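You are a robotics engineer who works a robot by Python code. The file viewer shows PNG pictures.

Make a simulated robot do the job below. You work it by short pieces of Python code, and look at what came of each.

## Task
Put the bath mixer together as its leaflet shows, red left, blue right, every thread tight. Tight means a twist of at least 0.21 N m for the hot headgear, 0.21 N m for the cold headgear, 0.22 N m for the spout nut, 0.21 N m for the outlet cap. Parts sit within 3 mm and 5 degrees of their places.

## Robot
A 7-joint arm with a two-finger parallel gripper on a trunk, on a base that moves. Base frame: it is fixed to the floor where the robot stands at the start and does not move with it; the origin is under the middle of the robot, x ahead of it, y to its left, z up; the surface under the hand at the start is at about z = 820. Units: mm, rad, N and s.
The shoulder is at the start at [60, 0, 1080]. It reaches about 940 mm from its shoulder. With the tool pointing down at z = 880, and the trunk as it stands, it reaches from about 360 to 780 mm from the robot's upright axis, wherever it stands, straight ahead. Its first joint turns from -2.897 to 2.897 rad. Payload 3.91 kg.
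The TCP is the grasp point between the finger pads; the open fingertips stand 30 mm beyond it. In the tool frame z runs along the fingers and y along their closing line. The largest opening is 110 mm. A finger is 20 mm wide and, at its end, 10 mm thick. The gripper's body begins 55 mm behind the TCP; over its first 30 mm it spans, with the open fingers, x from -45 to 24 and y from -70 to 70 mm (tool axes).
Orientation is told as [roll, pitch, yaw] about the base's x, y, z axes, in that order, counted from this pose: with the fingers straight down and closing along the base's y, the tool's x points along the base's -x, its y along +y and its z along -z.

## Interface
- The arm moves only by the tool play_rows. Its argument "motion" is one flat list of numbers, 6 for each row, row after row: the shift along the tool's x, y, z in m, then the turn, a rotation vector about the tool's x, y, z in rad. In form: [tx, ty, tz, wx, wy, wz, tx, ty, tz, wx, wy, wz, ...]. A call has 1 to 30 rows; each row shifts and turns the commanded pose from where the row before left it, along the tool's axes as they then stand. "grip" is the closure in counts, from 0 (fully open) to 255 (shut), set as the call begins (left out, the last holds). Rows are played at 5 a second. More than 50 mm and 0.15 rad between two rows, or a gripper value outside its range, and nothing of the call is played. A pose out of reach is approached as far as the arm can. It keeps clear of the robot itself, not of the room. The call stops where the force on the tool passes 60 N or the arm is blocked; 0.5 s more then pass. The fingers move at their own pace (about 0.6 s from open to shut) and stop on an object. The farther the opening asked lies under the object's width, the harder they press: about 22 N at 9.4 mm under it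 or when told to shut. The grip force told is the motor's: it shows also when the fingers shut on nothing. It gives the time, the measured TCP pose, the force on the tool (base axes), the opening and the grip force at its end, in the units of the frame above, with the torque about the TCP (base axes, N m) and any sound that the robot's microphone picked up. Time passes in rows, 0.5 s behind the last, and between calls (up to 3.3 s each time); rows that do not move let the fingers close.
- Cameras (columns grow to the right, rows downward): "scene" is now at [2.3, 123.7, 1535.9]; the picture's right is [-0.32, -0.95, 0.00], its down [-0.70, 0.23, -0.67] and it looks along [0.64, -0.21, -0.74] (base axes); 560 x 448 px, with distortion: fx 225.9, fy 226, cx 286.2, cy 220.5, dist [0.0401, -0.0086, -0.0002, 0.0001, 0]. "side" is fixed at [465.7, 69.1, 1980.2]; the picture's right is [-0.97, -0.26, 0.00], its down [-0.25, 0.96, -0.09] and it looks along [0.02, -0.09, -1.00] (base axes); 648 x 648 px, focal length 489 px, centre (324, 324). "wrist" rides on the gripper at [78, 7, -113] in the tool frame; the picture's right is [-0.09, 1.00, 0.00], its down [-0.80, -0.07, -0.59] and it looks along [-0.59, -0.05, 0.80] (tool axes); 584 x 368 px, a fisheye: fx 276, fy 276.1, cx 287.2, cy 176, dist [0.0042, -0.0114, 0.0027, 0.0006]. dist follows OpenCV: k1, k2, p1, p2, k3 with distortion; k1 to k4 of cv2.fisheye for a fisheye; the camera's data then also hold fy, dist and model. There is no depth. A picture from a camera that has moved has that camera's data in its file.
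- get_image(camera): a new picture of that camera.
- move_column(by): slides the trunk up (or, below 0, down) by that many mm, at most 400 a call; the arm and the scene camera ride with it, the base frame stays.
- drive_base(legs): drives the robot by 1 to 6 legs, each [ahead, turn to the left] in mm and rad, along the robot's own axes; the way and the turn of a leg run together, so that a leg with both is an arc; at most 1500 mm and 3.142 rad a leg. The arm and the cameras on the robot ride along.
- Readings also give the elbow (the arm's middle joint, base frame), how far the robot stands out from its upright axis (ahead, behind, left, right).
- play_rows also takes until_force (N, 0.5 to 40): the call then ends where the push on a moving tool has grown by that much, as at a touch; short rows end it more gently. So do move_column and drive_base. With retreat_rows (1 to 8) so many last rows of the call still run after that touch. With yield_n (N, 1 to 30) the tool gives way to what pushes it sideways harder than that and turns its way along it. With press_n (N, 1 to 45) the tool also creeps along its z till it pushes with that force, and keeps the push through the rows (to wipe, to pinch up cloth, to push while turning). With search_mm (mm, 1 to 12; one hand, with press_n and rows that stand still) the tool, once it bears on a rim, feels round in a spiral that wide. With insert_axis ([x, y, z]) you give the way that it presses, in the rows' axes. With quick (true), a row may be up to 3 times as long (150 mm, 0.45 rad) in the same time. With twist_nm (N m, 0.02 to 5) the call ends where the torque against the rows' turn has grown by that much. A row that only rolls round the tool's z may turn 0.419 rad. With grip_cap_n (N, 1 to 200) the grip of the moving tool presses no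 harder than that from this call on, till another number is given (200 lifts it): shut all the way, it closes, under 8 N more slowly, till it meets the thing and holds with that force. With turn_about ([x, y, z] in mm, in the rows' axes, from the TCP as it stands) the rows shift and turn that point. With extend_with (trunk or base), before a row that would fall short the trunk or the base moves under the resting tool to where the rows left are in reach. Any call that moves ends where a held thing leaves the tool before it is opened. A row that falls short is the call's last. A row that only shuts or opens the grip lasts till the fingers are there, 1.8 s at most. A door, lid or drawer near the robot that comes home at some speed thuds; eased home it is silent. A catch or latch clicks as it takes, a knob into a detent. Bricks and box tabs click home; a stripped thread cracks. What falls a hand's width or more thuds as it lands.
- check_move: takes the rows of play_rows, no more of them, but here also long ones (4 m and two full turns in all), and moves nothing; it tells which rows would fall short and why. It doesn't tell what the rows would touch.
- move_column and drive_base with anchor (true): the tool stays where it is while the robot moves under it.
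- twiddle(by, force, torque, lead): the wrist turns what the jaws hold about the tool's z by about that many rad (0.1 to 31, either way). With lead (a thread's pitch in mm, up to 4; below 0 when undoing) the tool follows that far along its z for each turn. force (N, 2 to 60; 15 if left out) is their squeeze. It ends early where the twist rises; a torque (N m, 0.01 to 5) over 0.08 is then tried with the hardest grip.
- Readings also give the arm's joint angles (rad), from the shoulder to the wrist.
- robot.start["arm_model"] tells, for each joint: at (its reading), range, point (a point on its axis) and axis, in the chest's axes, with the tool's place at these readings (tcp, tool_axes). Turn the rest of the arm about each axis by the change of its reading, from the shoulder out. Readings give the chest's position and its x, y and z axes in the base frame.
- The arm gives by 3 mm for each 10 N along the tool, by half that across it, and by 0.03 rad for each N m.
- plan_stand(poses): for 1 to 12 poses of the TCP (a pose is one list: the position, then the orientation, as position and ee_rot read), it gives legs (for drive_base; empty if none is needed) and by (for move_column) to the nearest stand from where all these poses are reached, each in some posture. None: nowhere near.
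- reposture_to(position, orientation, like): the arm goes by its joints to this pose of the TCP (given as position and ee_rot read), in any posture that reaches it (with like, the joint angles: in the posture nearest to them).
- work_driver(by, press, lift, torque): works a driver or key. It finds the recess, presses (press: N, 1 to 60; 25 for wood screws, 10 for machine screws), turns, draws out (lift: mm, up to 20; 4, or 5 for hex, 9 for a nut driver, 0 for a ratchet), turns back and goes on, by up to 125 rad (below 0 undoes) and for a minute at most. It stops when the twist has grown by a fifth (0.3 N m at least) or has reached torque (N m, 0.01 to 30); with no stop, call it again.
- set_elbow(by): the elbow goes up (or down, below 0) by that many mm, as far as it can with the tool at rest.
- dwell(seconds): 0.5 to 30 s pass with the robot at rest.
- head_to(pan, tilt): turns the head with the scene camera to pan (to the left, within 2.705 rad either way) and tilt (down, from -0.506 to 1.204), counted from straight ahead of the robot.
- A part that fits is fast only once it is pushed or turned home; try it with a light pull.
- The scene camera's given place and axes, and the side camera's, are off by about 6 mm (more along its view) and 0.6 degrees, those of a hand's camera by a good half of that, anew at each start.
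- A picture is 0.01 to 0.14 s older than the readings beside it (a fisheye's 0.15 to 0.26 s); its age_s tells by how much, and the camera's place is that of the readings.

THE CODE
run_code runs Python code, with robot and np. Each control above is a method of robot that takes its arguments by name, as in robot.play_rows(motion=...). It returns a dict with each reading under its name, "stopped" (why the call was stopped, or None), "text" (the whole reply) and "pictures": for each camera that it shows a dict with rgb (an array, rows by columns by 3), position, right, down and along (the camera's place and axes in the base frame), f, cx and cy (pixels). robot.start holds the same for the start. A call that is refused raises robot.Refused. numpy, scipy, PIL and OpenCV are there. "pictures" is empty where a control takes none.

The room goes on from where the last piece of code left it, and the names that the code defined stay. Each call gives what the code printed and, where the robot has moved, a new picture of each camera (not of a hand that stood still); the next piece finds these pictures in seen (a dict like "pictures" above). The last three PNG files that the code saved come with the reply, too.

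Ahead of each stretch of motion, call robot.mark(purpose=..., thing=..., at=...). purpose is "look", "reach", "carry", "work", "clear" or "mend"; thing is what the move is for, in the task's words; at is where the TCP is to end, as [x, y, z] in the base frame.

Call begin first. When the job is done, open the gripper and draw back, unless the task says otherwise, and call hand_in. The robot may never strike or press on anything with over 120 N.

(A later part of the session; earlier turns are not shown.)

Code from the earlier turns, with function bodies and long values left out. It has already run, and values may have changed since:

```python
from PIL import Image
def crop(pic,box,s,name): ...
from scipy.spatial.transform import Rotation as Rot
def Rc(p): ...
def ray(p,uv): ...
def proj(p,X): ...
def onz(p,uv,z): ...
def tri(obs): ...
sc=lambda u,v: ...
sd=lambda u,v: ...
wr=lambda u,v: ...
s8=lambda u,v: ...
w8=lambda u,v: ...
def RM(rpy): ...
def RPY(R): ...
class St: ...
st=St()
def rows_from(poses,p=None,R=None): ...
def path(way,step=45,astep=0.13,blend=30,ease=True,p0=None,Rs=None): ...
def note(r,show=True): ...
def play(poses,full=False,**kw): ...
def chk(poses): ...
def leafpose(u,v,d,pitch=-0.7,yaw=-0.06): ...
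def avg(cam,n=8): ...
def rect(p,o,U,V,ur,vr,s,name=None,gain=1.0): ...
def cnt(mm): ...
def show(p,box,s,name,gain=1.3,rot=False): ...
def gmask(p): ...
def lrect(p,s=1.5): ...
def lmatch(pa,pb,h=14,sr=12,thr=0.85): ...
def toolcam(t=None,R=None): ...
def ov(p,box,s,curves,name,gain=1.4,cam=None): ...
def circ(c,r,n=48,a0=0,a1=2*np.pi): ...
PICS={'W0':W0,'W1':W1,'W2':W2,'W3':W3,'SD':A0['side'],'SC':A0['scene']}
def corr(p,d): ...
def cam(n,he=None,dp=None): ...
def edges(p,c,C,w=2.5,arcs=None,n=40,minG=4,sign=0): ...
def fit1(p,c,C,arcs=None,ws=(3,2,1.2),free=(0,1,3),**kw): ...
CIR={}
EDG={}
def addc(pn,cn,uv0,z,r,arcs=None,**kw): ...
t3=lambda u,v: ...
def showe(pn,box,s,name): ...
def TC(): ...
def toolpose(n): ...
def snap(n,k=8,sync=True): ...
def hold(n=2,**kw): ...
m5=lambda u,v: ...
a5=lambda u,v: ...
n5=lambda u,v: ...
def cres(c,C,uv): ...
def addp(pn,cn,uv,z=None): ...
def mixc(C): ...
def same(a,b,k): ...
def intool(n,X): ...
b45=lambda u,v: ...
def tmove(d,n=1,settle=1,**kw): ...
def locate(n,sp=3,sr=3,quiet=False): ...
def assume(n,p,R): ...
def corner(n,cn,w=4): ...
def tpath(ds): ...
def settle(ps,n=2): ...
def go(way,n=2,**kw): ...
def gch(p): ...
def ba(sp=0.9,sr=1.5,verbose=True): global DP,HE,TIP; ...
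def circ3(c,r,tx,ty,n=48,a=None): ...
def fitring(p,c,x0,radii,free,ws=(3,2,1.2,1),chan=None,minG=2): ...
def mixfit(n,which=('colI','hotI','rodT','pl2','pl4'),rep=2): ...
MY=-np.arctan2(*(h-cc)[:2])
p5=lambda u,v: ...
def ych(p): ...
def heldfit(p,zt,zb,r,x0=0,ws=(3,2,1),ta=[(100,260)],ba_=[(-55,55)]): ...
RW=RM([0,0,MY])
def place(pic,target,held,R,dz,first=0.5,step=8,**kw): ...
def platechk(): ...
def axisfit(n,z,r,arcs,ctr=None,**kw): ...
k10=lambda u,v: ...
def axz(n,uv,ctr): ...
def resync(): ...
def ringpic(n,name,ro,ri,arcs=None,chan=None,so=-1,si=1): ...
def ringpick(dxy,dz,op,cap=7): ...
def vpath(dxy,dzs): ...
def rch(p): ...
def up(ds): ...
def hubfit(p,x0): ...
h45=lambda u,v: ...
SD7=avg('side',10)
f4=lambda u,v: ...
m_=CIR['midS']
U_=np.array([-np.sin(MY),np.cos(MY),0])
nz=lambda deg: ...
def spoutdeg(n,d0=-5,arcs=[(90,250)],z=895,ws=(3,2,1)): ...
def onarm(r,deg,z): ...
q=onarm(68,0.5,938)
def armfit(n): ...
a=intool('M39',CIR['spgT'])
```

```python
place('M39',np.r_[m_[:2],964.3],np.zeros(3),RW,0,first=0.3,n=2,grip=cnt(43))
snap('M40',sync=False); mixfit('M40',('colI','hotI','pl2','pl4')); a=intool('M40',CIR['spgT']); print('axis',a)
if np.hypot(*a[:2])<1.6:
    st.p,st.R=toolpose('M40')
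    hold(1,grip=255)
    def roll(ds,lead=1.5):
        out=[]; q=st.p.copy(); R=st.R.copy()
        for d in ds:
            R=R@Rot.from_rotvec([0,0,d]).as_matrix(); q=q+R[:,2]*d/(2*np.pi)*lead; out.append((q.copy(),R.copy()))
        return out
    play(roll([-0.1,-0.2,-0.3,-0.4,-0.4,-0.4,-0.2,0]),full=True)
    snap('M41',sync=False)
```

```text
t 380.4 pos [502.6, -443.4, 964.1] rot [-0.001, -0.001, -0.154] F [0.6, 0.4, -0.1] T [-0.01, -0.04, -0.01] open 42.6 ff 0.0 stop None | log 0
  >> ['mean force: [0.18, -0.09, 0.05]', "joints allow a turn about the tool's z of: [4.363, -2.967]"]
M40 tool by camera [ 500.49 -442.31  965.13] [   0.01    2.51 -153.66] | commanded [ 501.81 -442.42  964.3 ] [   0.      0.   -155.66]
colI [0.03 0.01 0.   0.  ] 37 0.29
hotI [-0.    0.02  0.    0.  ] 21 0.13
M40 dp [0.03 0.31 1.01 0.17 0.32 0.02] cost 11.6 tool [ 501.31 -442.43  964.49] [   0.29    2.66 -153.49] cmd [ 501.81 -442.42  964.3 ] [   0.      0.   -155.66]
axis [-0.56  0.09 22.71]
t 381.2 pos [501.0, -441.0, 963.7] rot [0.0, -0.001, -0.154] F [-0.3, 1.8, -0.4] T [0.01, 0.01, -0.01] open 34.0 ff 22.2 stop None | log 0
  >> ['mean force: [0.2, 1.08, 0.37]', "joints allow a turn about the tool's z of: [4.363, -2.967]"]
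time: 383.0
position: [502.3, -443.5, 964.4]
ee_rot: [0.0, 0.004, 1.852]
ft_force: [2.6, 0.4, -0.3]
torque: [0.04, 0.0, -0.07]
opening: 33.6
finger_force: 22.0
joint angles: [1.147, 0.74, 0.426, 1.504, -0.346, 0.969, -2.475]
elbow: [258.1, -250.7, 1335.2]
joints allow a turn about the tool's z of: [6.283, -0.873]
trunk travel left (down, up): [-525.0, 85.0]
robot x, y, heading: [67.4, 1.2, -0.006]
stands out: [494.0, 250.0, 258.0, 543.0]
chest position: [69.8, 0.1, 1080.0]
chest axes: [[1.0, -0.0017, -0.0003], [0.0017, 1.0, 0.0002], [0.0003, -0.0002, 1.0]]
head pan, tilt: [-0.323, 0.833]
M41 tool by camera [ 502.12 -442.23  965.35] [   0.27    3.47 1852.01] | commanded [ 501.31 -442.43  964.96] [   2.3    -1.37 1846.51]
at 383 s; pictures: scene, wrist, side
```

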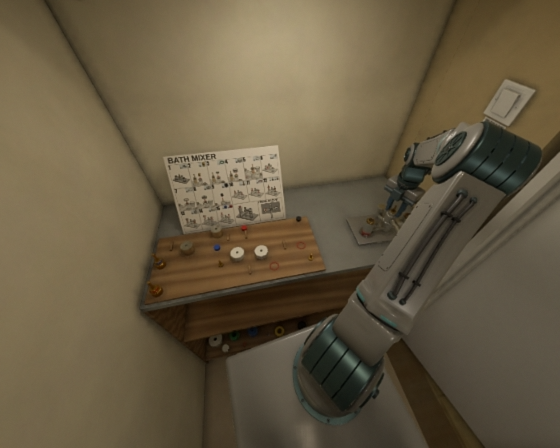

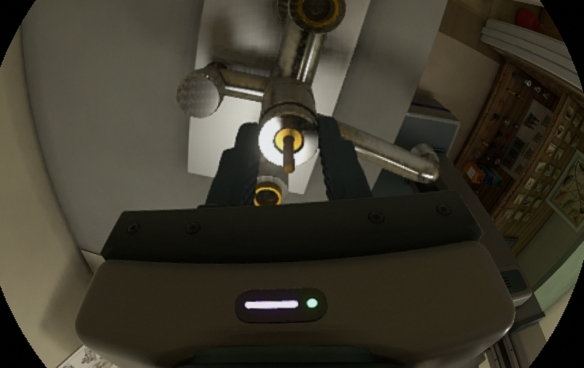

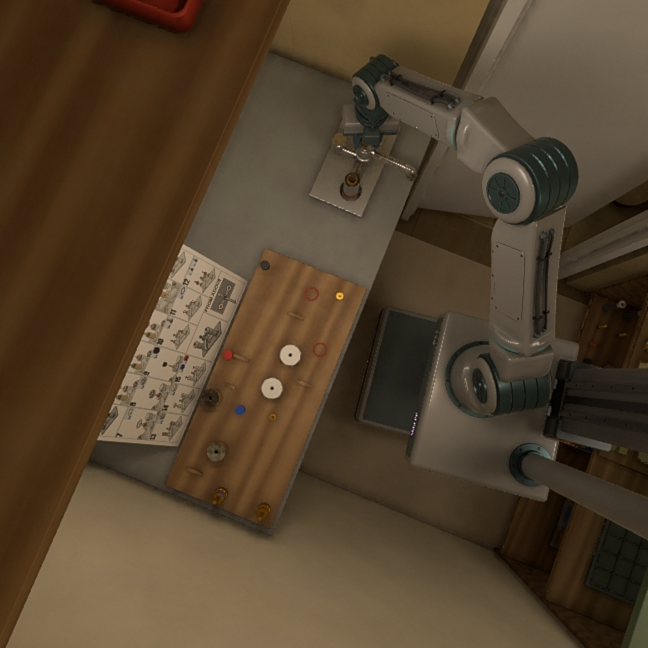

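```python
addc('M41','colI',None,0,0,[(10,170)],ws=(4,2,1),sign=1); addc('M41','hotI',None,0,0,ws=(4,2,1),sign=1); addc('M41','rodT',None,0,0,ws=(3,2,1),minG=2)
print(proj(cam('M41'),[CIR[k][:3] for k in('pl1','pl2')])); addp('M41','pl2',corner('M41','pl2')); 
locate('M41',1,1.5); c=cam('M41')
cur=[circ(nz(d)-[0,0,14],11.7,24) for d in(0,-6.6)]
ov(PICS['M41'],(380,120,470,200),10,cur,'a.png',1.8,c)
SD9=avg('side',10)
Image.fromarray(np.hstack([show(im,(375,140,430,195),9,None,1.8) for im in(SD7,SD9)])).save('b.png')
```

```text
M41 colI [ 490.55 -513.94  907.63    7.76] 6 0.26
M41 hotI [ 513.68 -369.21  907.62   10.08] 8 0.28
M41 rodT [ 501.59 -441.62  969.81    2.59] 33 0.19
[[292.37 194.92]
 [177.56 161.19]]
M41 dp [ -0.19  -2.12   0.13 -11.41   1.31   1.06] cost 61.1 tool [ 502.18 -442.55  964.87] [   0.94   -8.04 1851.96] cmd [ 501.31 -442.43  964.96] [   2.3    -1.37 1846.51]
at 383 s; pictures: a.png, b.png
```

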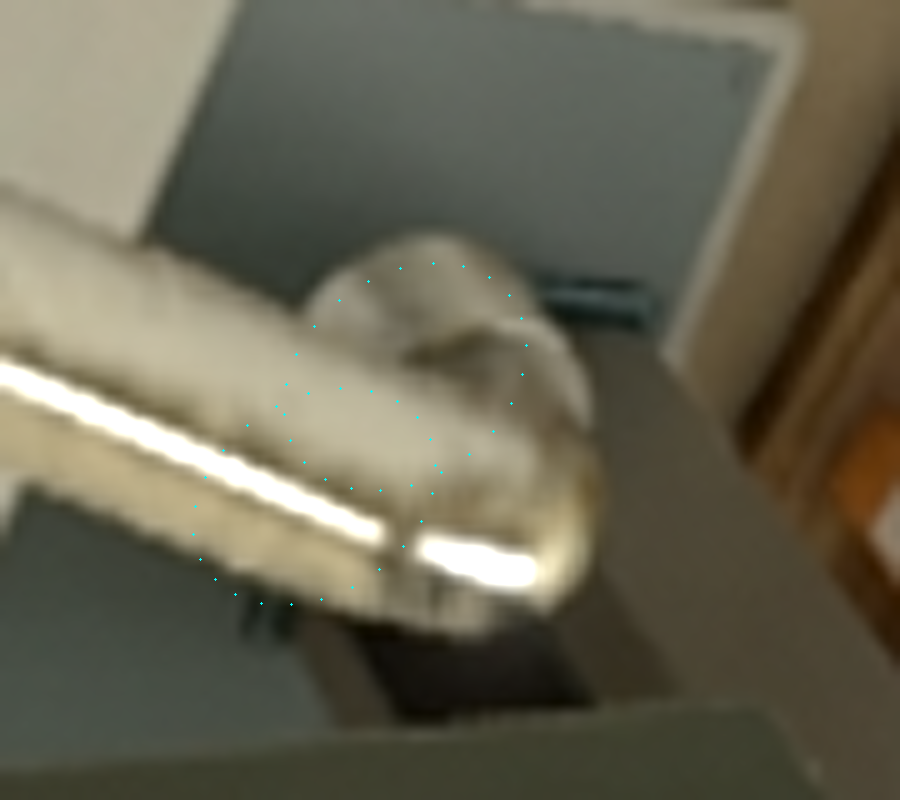

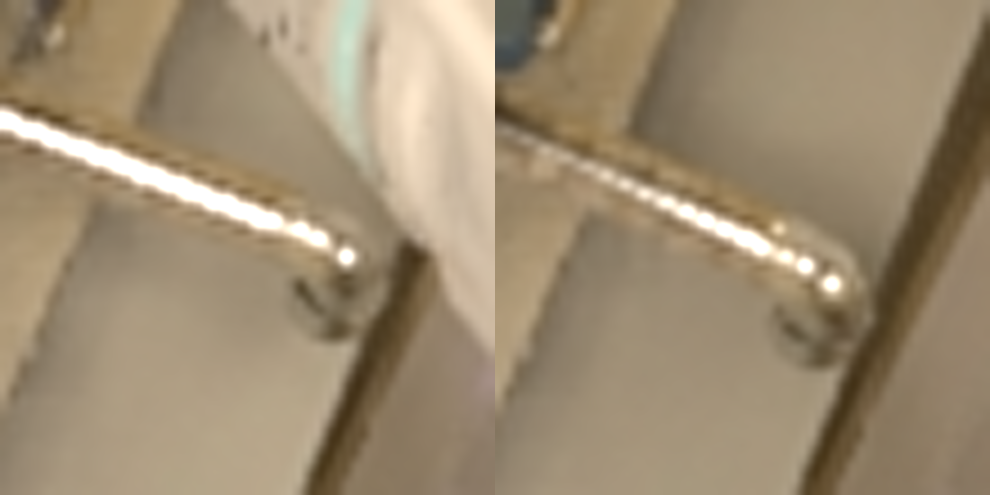

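```python
for k in [k for k in EDG if k[0]=='M41']: EDG.pop(k)
s=cam('SD')
for uv in((412.95,168.05),(411.95,171.05)):
    X=onz(s,uv,916)[0]; d=X[:2]-m_[:2]; print(X,np.linalg.norm(d),np.degrees((np.arctan2(d[1],d[0])-MY)%(2*np.pi)-np.pi))
print(onz(s,s8(416,672),907.6),CIR['hotI'],onz(s,s8(622,208),907.6),CIR['colI'])
# spout direction while it was held (M25) and after release (M30)
def tubeang(n,rows=(8,25,45),zt=917):
    p=PICS[n]; c=cam(n); out=[]
    for v in rows:
        pr=p['f32'][v-1:v+2].mean(0); u0=int(proj(c,onarm(0,0,zt))[0][0])
        out.append(v)
    return out
r=robot.get_image(camera='wrist'); print(r['pictures']['wrist']['age_s'])
Image.fromarray(np.hstack([ov(PICS[n],(230,0,340,150),5,[np.array([onarm(rr,0,916)+U_*sg*9 for rr in np.arange(20,100,3)]) for sg in(-1,1)],None,1.5,cam(n)) for n in('M25','M30','M39')])).save('a.png')
```

```text
[ 384.96 -423.17  916.  ] 118.4211050365319 -0.43714156785777586
[ 385.5  -415.76  916.  ] 119.32335397923761 -3.9895839761086807
[[ 513.78 -367.81  907.6 ]] [ 513.53 -368.26  907.62    9.69] [[ 490.41 -516.6   907.6 ]] [ 490.11 -516.54  907.63    9.61]
0.218
at 383 s; pictures: a.png
```

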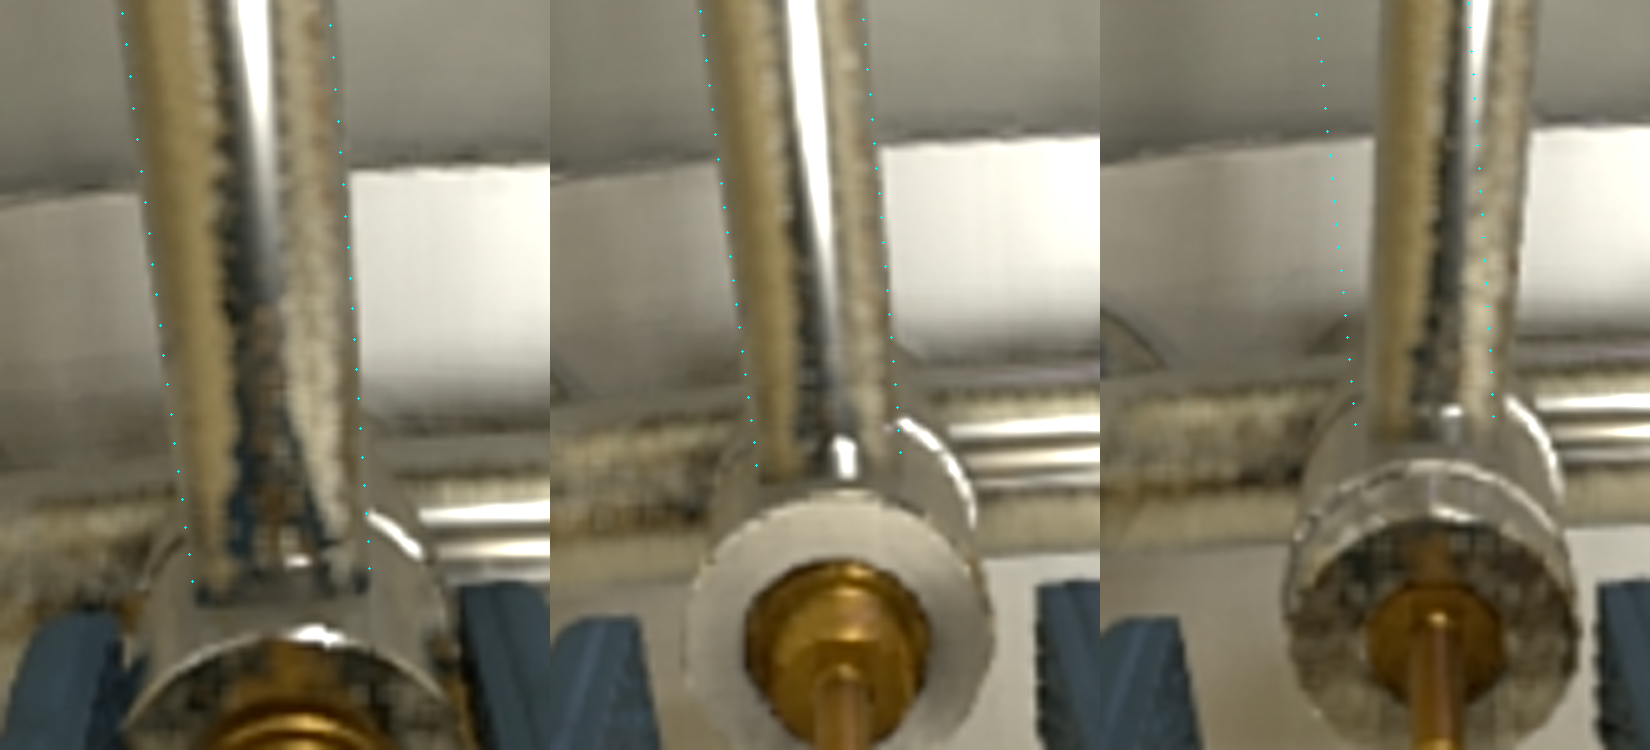

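```python
resync()
play(up([0,6]),grip=cnt(52))
RA=RM([0,0,MY+np.radians(4)]); q=onarm(68,4.2,938)
robot.mark(purpose='mend',thing='spout',at=[float(v) for v in q])
st.R=st.mR.copy()
go([((st.p[0],st.p[1],1006),RM([0,0,1.5])),((q[0]+25,q[1]-3,1008),RM([0,0,0.5])),((q[0],q[1],985),RA),(q,RA)],blend=12,astep=0.145,step=35,n=3)
snap('M42',sync=False); armfit.d=-3.6; C2=armfit('M42')
show(PICS['M42'],(130,0,450,210),3,'a.png',1.6);
```

```text
t 384.0 pos [500.5, -441.3, 970.0] rot [0.001, 0.003, 1.843] F [0.7, -0.1, -0.3] T [-0.02, 0.01, 0.03] open 52.5 ff 0.1 stop None | log 0
  >> ["joints allow a turn about the tool's z of: [6.283, -0.873]"]
t 387.8 pos [432.9, -435.9, 937.6] rot [0.001, -0.005, -0.081] F [-0.5, 0.1, -0.7] T [-0.04, -0.02, 0.02] open 52.5 ff 0.1 stop None | log 0
  >> ['mean force: [0.07, -0.19, -0.11]', "joints allow a turn about the tool's z of: [4.712, -2.967]"]
M42 tool by camera [ 433.45 -435.57  937.91] [  1.52  -4.87 -78.95] | commanded [ 434.04 -436.82  938.  ] [  0.     0.   -85.85]
M42 dp [-0.12 -0.48 -0.86  0.65  0.06 -1.01] cost 2.0 tool [ 432.47 -435.53  938.25] [  1.02  -4.17 -78.1 ] cmd [ 434.04 -436.82  938.  ] [  0.     0.   -85.85]
nozzle [ 384.16 -413.86  909.     11.7 ] r 121.06258694024658 deg -4.725935354878728 0.2823421265780446
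at 388 s; pictures: scene, wrist, side, a.png
```

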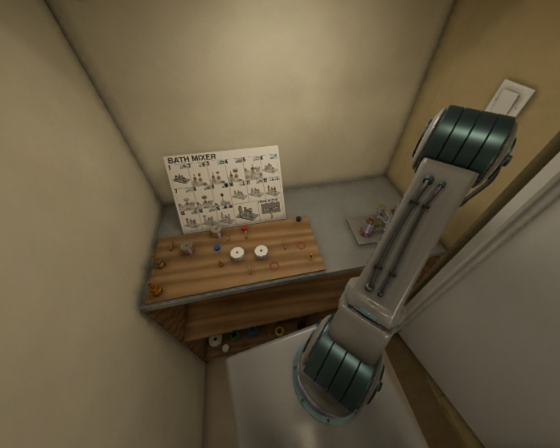

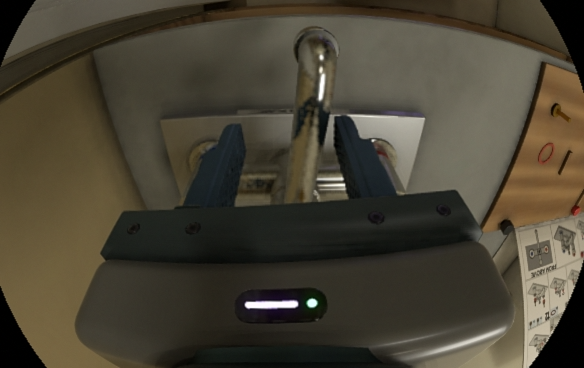

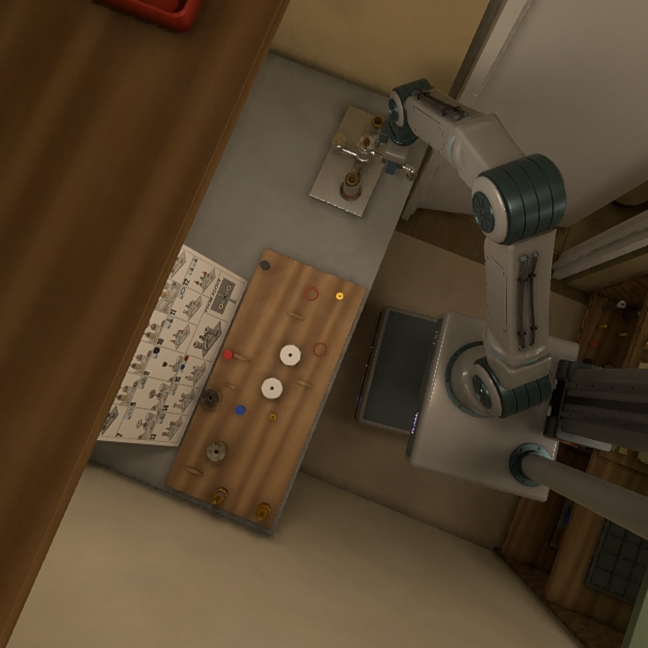

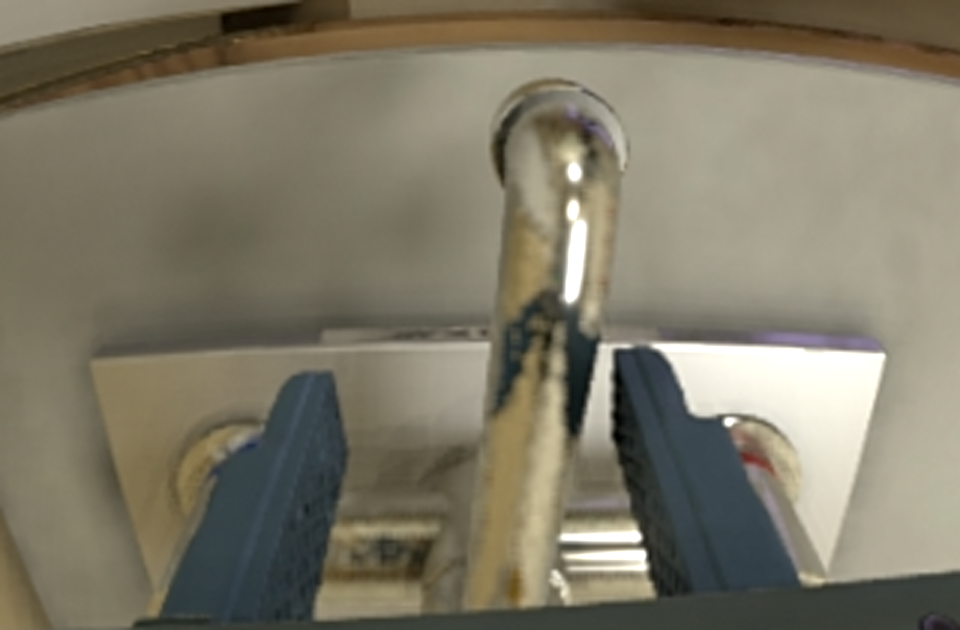

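```python
import inspect
print(st.p, RPY(st.R), st.mp, RPY(st.mR))
```

```text
[ 434.04 -436.82  938.  ] [ 0.    0.   -0.09] [ 432.9 -435.9  937.6] [ 0.   -0.   -0.08]
at 388 s; pictures: none, as the robot has not moved
```

```python
snap('M43',sync=False)
p,R=toolpose('M43')
d=p[:2]-m_[:2]; print('r',np.linalg.norm(d),'deg',np.degrees((np.arctan2(d[1],d[0])-MY-np.pi+np.pi)%(2*np.pi)-np.pi))
armfit.d=-4.7; armfit('M43')
p,R=toolpose('M43')
d=p[:2]-m_[:2]; print(p,RPY(R),'r',np.linalg.norm(d),'deg',np.degrees((np.arctan2(d[1],d[0])-MY-np.pi+np.pi)%(2*np.pi)-np.pi))
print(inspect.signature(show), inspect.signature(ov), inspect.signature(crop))
show(PICS['M43'],(0,0,584,368),2,'a.png')
```

```text
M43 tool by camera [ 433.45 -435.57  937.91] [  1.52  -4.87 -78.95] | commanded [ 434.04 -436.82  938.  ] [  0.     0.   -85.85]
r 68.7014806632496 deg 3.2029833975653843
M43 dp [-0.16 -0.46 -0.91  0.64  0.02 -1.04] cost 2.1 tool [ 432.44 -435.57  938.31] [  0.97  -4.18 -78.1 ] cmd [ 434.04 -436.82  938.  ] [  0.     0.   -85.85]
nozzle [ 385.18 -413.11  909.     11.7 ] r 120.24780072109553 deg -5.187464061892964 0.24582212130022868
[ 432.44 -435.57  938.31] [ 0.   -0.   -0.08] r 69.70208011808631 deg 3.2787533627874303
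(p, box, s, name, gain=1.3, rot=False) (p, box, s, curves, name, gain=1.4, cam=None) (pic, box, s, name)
at 388 s; pictures: a.png
```

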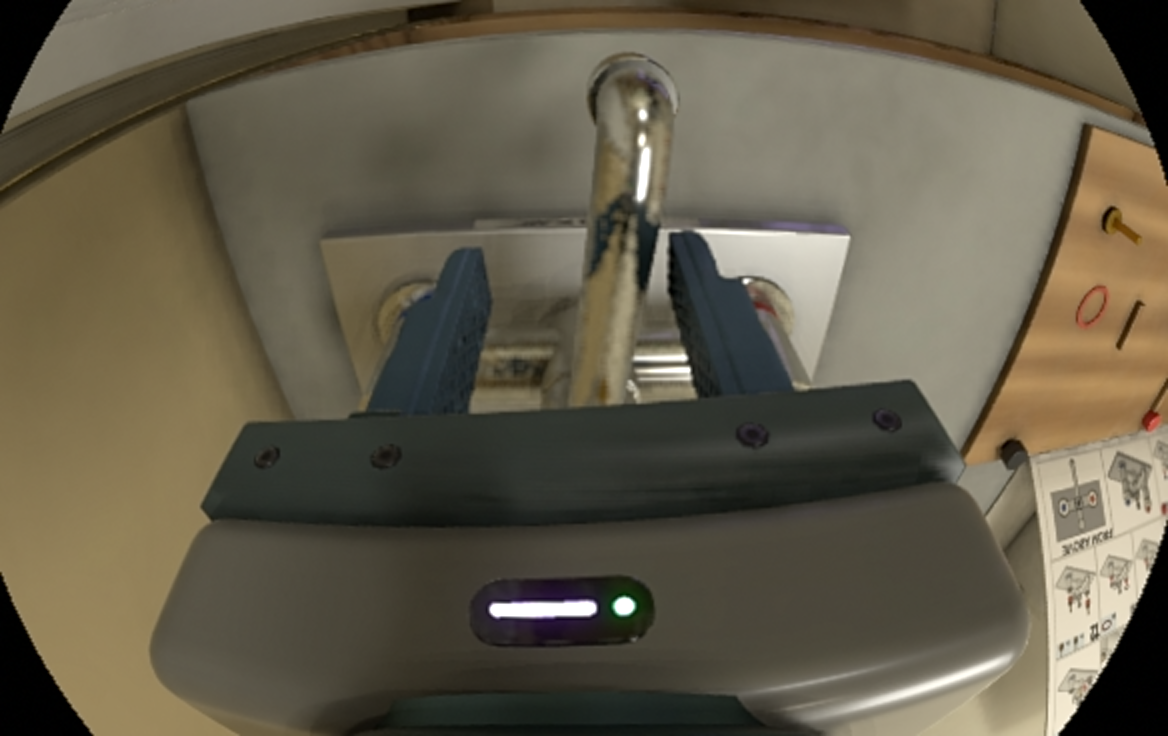

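```python
st.p,st.R=toolpose('M43')
robot.mark(purpose='mend',thing='spout: swing it to point straight ahead',at=list(st.p))
r=hold(10,grip=255,grip_cap_n=4,full=True)
snap('M44',sync=False); armfit.d=3.0
show(PICS['M44'],(0,0,584,368),2,'a.png')
```

```text
time: 392.4
position: [433.4, -436.2, 937.7]
ee_rot: [0.005, -0.004, -0.082]
ft_force: [0.8, -1.3, 0.0]
mean force: [0.26, -0.28, 0.27]
torque: [-0.03, -0.02, -0.07]
opening: 18.7
finger_force: 3.8
joint angles: [0.955, 0.637, -0.01, 1.716, 0.017, 0.791, -0.894]
elbow: [274.9, -212.0, 1363.9]
joints allow a turn about the tool's z of: [4.712, -2.967]
trunk travel left (down, up): [-525.0, 85.0]
robot x, y, heading: [67.4, 1.2, -0.006]
stands out: [421.0, 250.0, 258.0, 496.0]
chest position: [69.6, 0.1, 1080.0]
chest axes: [[1.0, -0.0019, -0.0001], [0.0019, 1.0, 0.0002], [0.0001, -0.0002, 1.0]]
head pan, tilt: [-0.323, 0.833]
M44 tool by camera [ 434.54 -436.22  937.34] [  5.49  -3.18 -82.78] | commanded [ 432.44 -435.57  938.31] [  0.97  -4.18 -78.1 ]
at 392 s; pictures: scene, wrist, side, a.png
```

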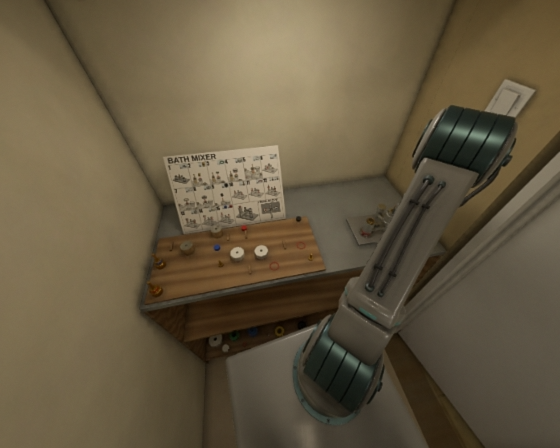

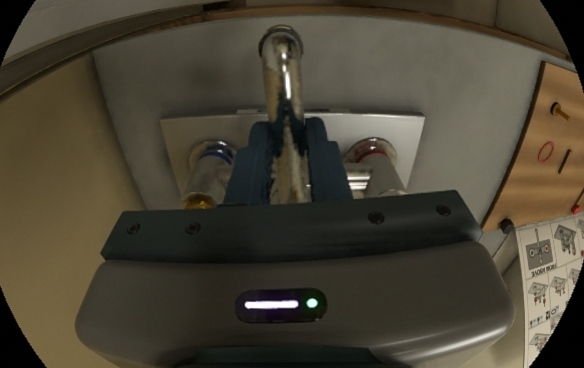

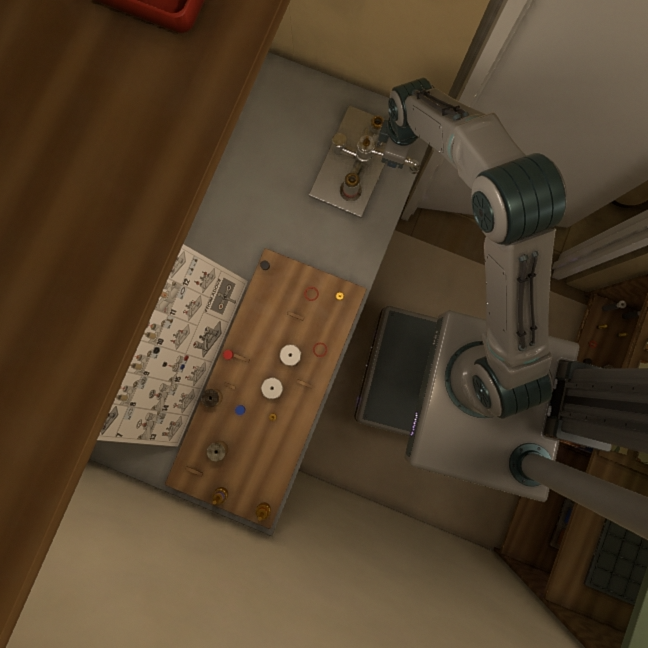

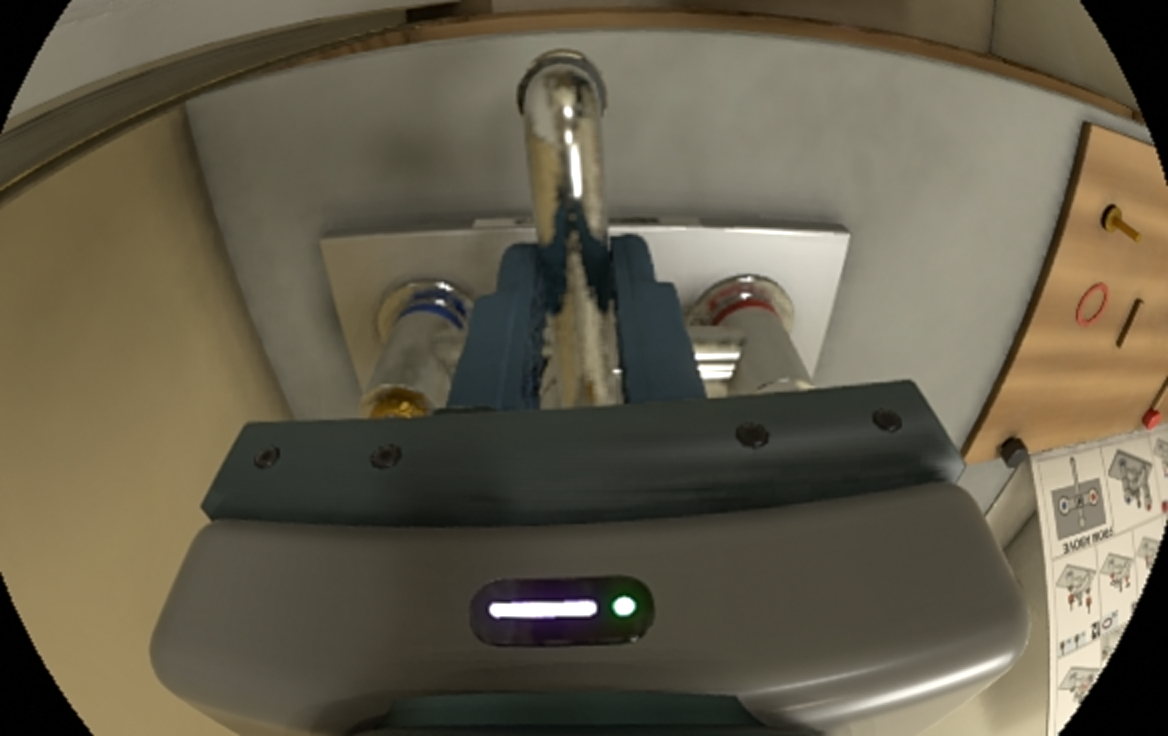

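```python
armfit.d=3.0; armfit('M44')
```

```text
M44 dp [-0.05 -0.4  -1.79  0.64  0.27 -1.63] cost 4.9 tool [ 433.1  -436.    938.49] [  4.79  -2.47 -81.31] cmd [ 432.44 -435.57  938.31] [  0.97  -4.18 -78.1 ]
nozzle [ 383.1  -431.32  909.     11.7 ] r 119.22142848789962 deg 3.576087986955638 0.1217519161787756
at 392 s; pictures: none, as the robot has not moved
```

```python
st.p,st.R=toolpose('M44')
tg=np.r_[m_[:2],964.5]
robot.mark(purpose='reach',thing='spout nut',at=list(tg))
p0=st.p.copy()
poses=[(p0+[0,0,1],st.R.copy()),(p0+[0,0,4],st.R.copy())]
w=path([(p0+[18,-2,30],None),(np.r_[m_[:2],966],RM([0,0,-0.08]))],step=22,blend=15,p0=p0+[0,0,4])
r=play(settle(poses+w,3),grip=cnt(52),grip_cap_n=200)
snap('M45',sync=False)
show(PICS['M45'],(0,0,584,368),2,'a.png')
```

```text
t 394.8 pos [501.9, -443.4, 965.5] rot [-0.006, -0.001, -0.085] F [0.3, 0.3, 0.5] T [0.05, 0.0, 0.0] open 51.7 ff 0.0 stop None | log 0
  >> ['mean force: [0.01, -0.04, 0.12]', "joints allow a turn about the tool's z of: [4.363, -2.793]"]
M45 tool by camera [ 501.75 -441.66  965.84] [ -3.16  -1.09 -81.38] | commanded [ 501.81 -442.42  966.  ] [  0.   0. -80.]
at 395 s; pictures: scene, wrist, side, a.png
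```

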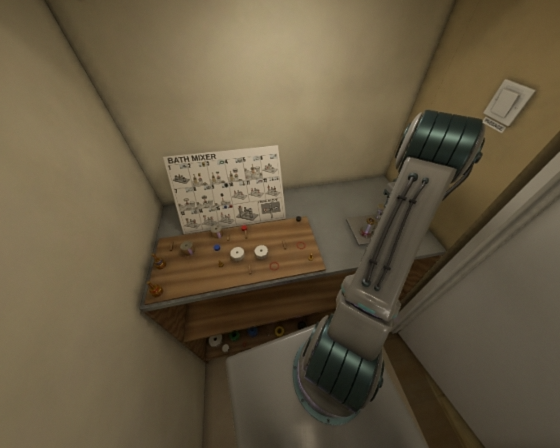

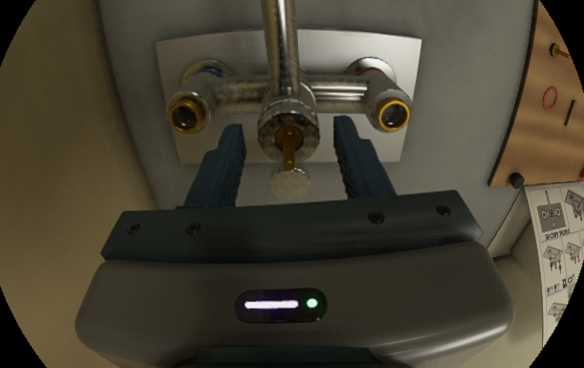

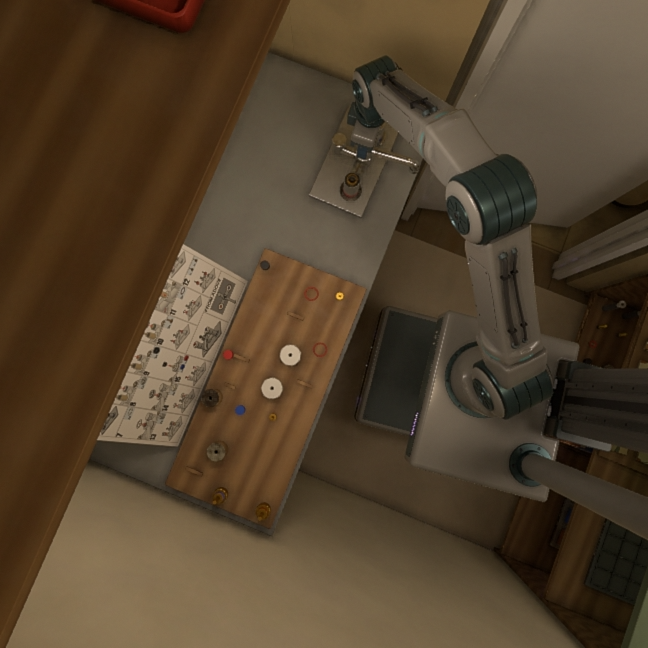

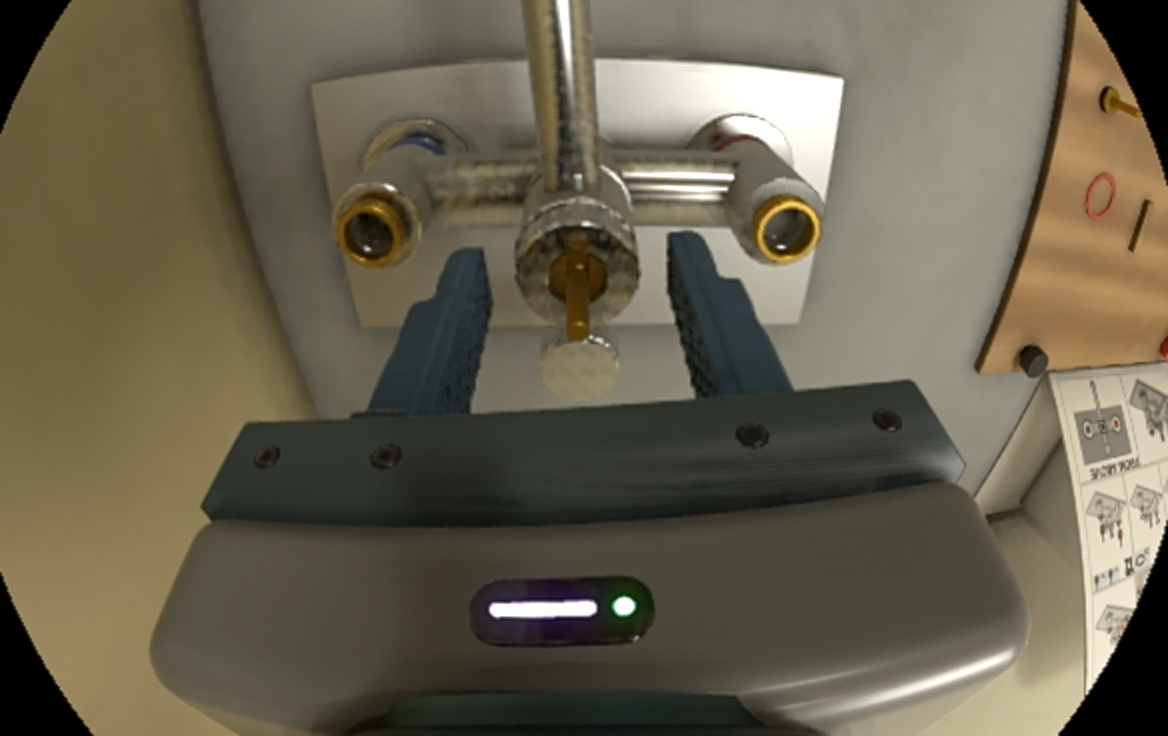

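```python
mixfit('M45',('colI','hotI','pl1','pl3','pl2','pl4'))
print(onz(cam('SD'),np.array([413.0,167.7]),916))
S=avg('side',8); PICS['S45']=S
crop(S,(330,125,440,205),9,'a.png')
```

```text
colI [0.01 0.04 0.   0.  ] 36 0.22
hotI [-0.02  0.04  0.    0.  ] 22 0.06
M45 dp [-1.03  0.71  0.13  0.26  0.25  0.41] cost 12.9 tool [ 502.19 -442.74  966.14] [ -2.69  -0.87 -81.56] cmd [ 501.81 -442.42  966.  ] [  0.   0. -80.]
[[ 385.04 -423.99  916.  ]]
at 395 s; pictures: a.png
```

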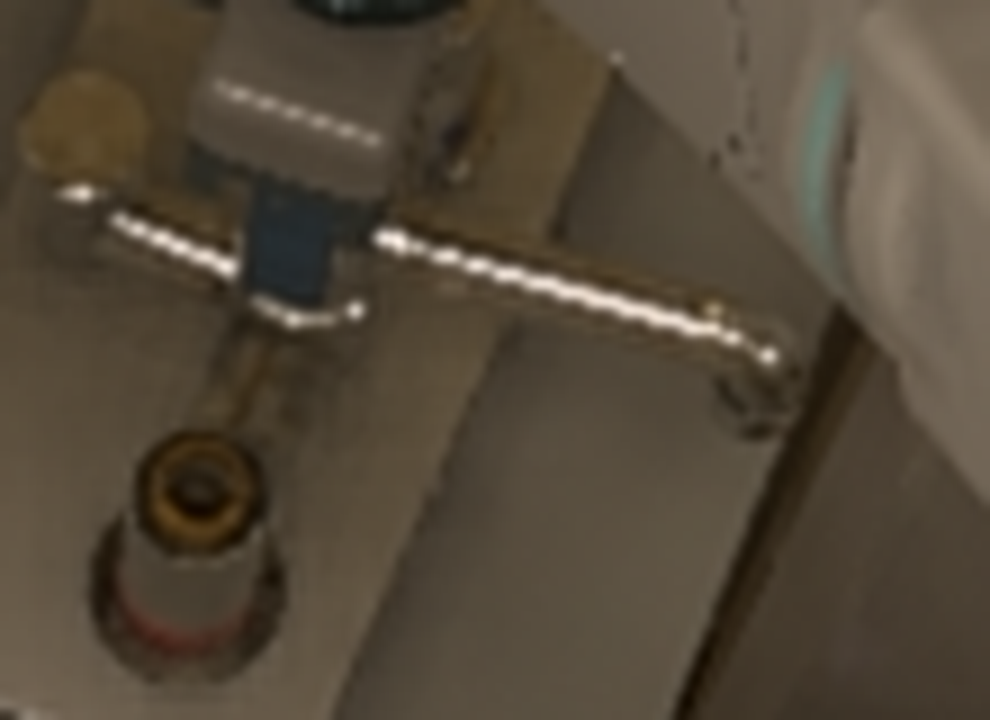

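```python
st.p,st.R=toolpose('M45')
tg=np.r_[m_[:2],964.6]
robot.mark(purpose='work',thing='spout nut: screw tight',at=list(tg))
r=play([(tg,RM([0,0,-0.0816]))],grip=cnt(44))
r=robot.twiddle(by=5,force=15,torque=0.3,lead=1.5); print(r['text']); note(r,False); st.p,st.R=st.mp.copy(),st.mR.copy()
S=avg('side',8); PICS['S46']=S
crop(S,(330,125,440,205),9,'a.png')
```

```text
t 395.7 pos [501.6, -442.1, 964.2] rot [-0.006, -0.001, -0.085] F [0.5, 0.2, 0.2] T [-0.02, 0.0, -0.01] open 43.8 ff 0.0 stop None | log 0
  >> ["joints allow a turn about the tool's z of: [4.363, -2.793]"]
time: 414.8
position: [502.2, -441.1, 963.5]
ee_rot: [0.002, 0.0, -1.932]
ft_force: [0.6, 0.8, 0.4]
mean force: [0.01, -0.14, 0.02]
torque: [0.01, 0.05, -0.04]
opening: 52.1
finger_force: 0.1
joint angles: [0.583, 0.745, -0.438, 1.503, 0.356, 0.974, 0.81]
elbow: [355.6, -166.9, 1336.9]
trunk travel left (down, up): [-525.0, 85.0]
robot x, y, heading: [67.4, 1.2, -0.006]
stands out: [495.0, 250.0, 258.0, 498.0]
chest position: [69.6, 0.2, 1080.0]
chest axes: [[1.0, -0.0018, -0.0001], [0.0018, 1.0, 0.0001], [0.0001, -0.0001, 1.0]]
head pan, tilt: [-0.323, 0.833]
fingers rolled: 4.992
strokes: 3
at 415 s; pictures: scene, wrist, side, a.png
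```

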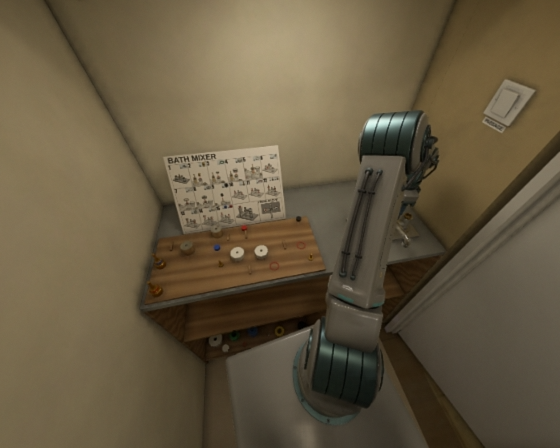

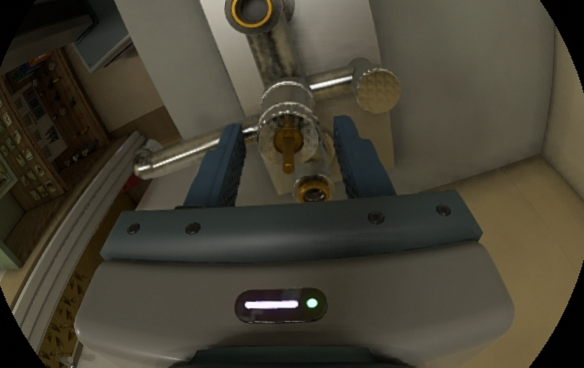

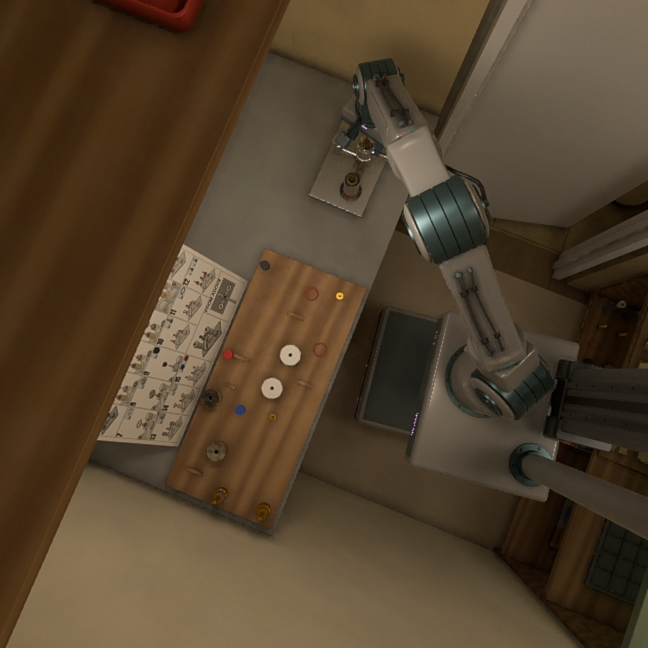

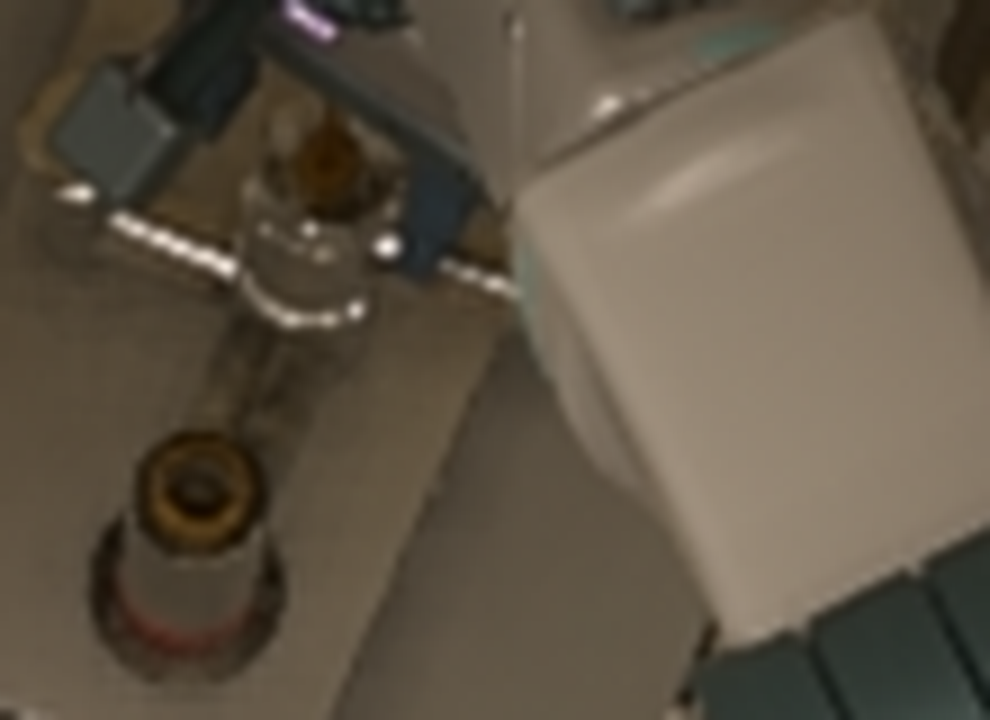

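```python
snap('M46',sync=False)
c=cam('M46'); p=PICS['M46']
cur=[np.array([onarm(r,d,916) for r in np.linspace(30,120,20)]) for d in(-5,0,5)]
print([k for k in CIR.keys()])
print({k:CIR[k] for k in CIR if 'nut' in k.lower() or 'rod' in k.lower()})
show(p,(100,0,420,220),4,'a.png')
```

```text
M46 tool by camera [ 501.19 -443.94  964.46] [   -0.18     2.12 -1930.99] | commanded [ 502.2 -441.1  963.5] [    2.     0. -1932.]
['yel', 'blue', 'green', 'sh2', 'sh1', 'hub', 'rr1', 'blk', 'h1', 'wr1', 'nut', 'cap', 'rr2', 'hotT', 'hotI', 'outI', 'outT', 'midS', 'colI', 'colT', 'rodT', 'pl2', 'pl4', 'pl3', 'rodP', 'red', 'valT', 'green2', 'capB', 'hhT', 'hhP', 'hhM', 'hhS', 'hhB', 'j2P', 'spgT', 'spgS', 'chT', 'chS', 'chP', 'j1P', 'j1D', 'j2D', 'pl1']
{'nut': array([479.84, -32.6 , 843.2 ,  17.89]), 'rodT': array([ 501.8 , -442.42,  969.81,    2.62]), 'rodP': array([ 501.81, -442.42,  969.81,    0.  ])}
at 415 s; pictures: a.png
```

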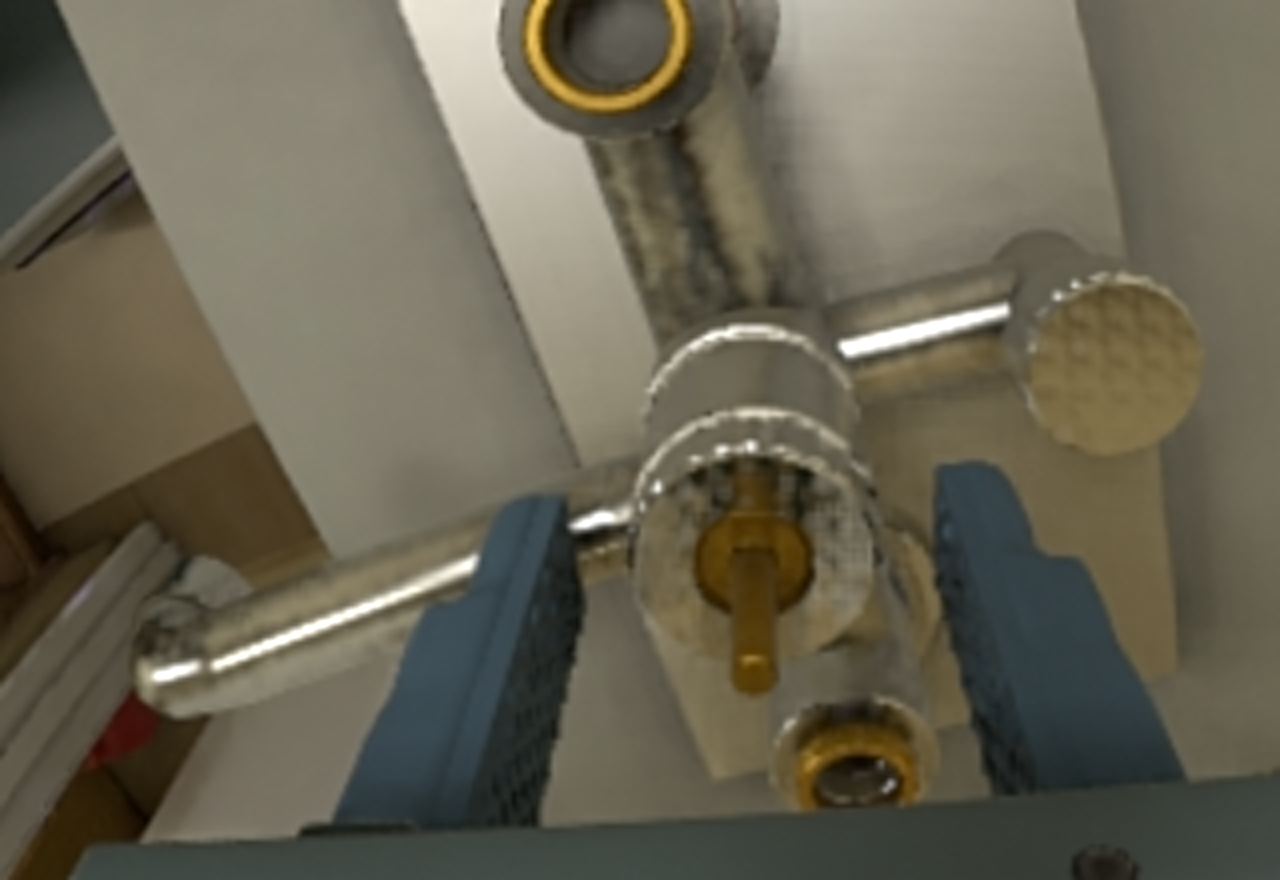

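```python
for k in PICS:
    if k.startswith('M') and k[1:].isdigit() and int(k[1:])>=33:
        p,R=toolpose(k); print(k,p,RPY(R))
for it in range(2):
    n='M46'
    addp(n,'pl2',corner(n,'pl2',5)) if False else None
c=cam('M46')
for k in ['pl1','pl2','pl3','pl4','rodP']: print(k,proj(c,CIR[k][None,:3]))
```

```text
M33 [ 499.5  -442.27  971.02] [ 0.    0.   -0.15]
M34 [ 499.67 -441.9   963.54] [0.01 0.   2.1 ]
M35 [ 501.76 -442.62  962.65] [ 0.   -0.01 -1.97]
M36 [ 434.62 -431.15  938.04] [ 0.    0.   -0.16]
M37 [ 436.17 -426.39  937.62] [ 0.01  0.01 -0.16]
M38 [ 435.87 -425.04  937.73] [ 0.02  0.01 -0.17]
M39 [ 502.1  -447.    976.54] [-0.02 -0.   -0.15]
M40 [ 501.31 -442.43  964.49] [ 0.    0.   -0.15]
M41 [ 502.18 -442.55  964.87] [ 0.   -0.01  1.85]
M42 [ 432.47 -435.53  938.25] [ 0.   -0.   -0.08]
M43 [ 432.44 -435.57  938.31] [ 0.   -0.   -0.08]
M44 [ 433.1  -436.    938.49] [ 0.   -0.   -0.08]
M45 [ 502.19 -442.74  966.14] [-0.   -0.   -0.08]
M46 [ 501.19 -443.94  964.46] [-0.    0.   -1.93]
pl1 [[189.44 -24.45]]
pl2 [[348.25 -70.74]]
pl3 [[278.17 193.9 ]]
pl4 [[394.76 166.84]]
rodP [[288.01 165.62]]
at 415 s; pictures: none, as the robot has not moved
```

```python
n='M46'
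for it in range(2):
    for k in('pl3','pl4'): addp(n,k,corner(n,k,5))
    C,uv,m=fit1(PICS[n],cam(n),CIR['hotI'],ws=(3.5,2,1),free=(0,1),arcs=[(0,360)]); print(C-CIR['hotI'],len(uv),m); EDG[n,'hotI']=uv
    C,uv,m=fit1(PICS[n],cam(n),CIR['rodT'],ws=(2,1),free=(0,1),minG=2); print(C-CIR['rodT'],len(uv),m); EDG[n,'rodT']=uv
    locate(n,1.5,1.5)
ims=[]
for n in('M35','M46'):
    cur=[np.array([onarm(r,d,916) for r in np.linspace(60,120,12)]) for d in(-5,0,5)]+[circ3(np.r_[m_[:2],941.4,17.7])[::3] if False else np.array([onarm(17.7,a,941.4) for a in range(0,360,10)])]
    ims.append(ov(PICS[n],np.array((120,60,350,200)),5,cur,None,cam=cam(n)))
Image.fromarray(np.vstack(ims)).save('a.png')
```

```text
[-1.1  -1.67  0.    0.  ] 22 0.26997596355488684
[-0.61 -0.97  0.    0.  ] 17 0.23540911957817962
M46 dp [ 0.34 -0.85 -2.17  0.36 -0.91  2.06] cost 13.8 tool [ 502.28 -442.24  965.68] [    0.35     2.43 -1933.19] cmd [ 502.2 -441.1  963.5] [    2.     0. -1932.]
[-0.08 -2.    0.    0.  ] 13 0.3401237426002002
[-0.07 -0.14  0.    0.  ] 18 0.44678575175598734
M46 dp [ 0.54 -0.61 -6.08  0.9  -2.15 -2.42] cost 28.2 tool [ 503.23 -440.26  968.92] [   -3.25     3.3  -1930.33] cmd [ 502.2 -441.1  963.5] [    2.     0. -1932.]
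at 415 s; pictures: a.png
```

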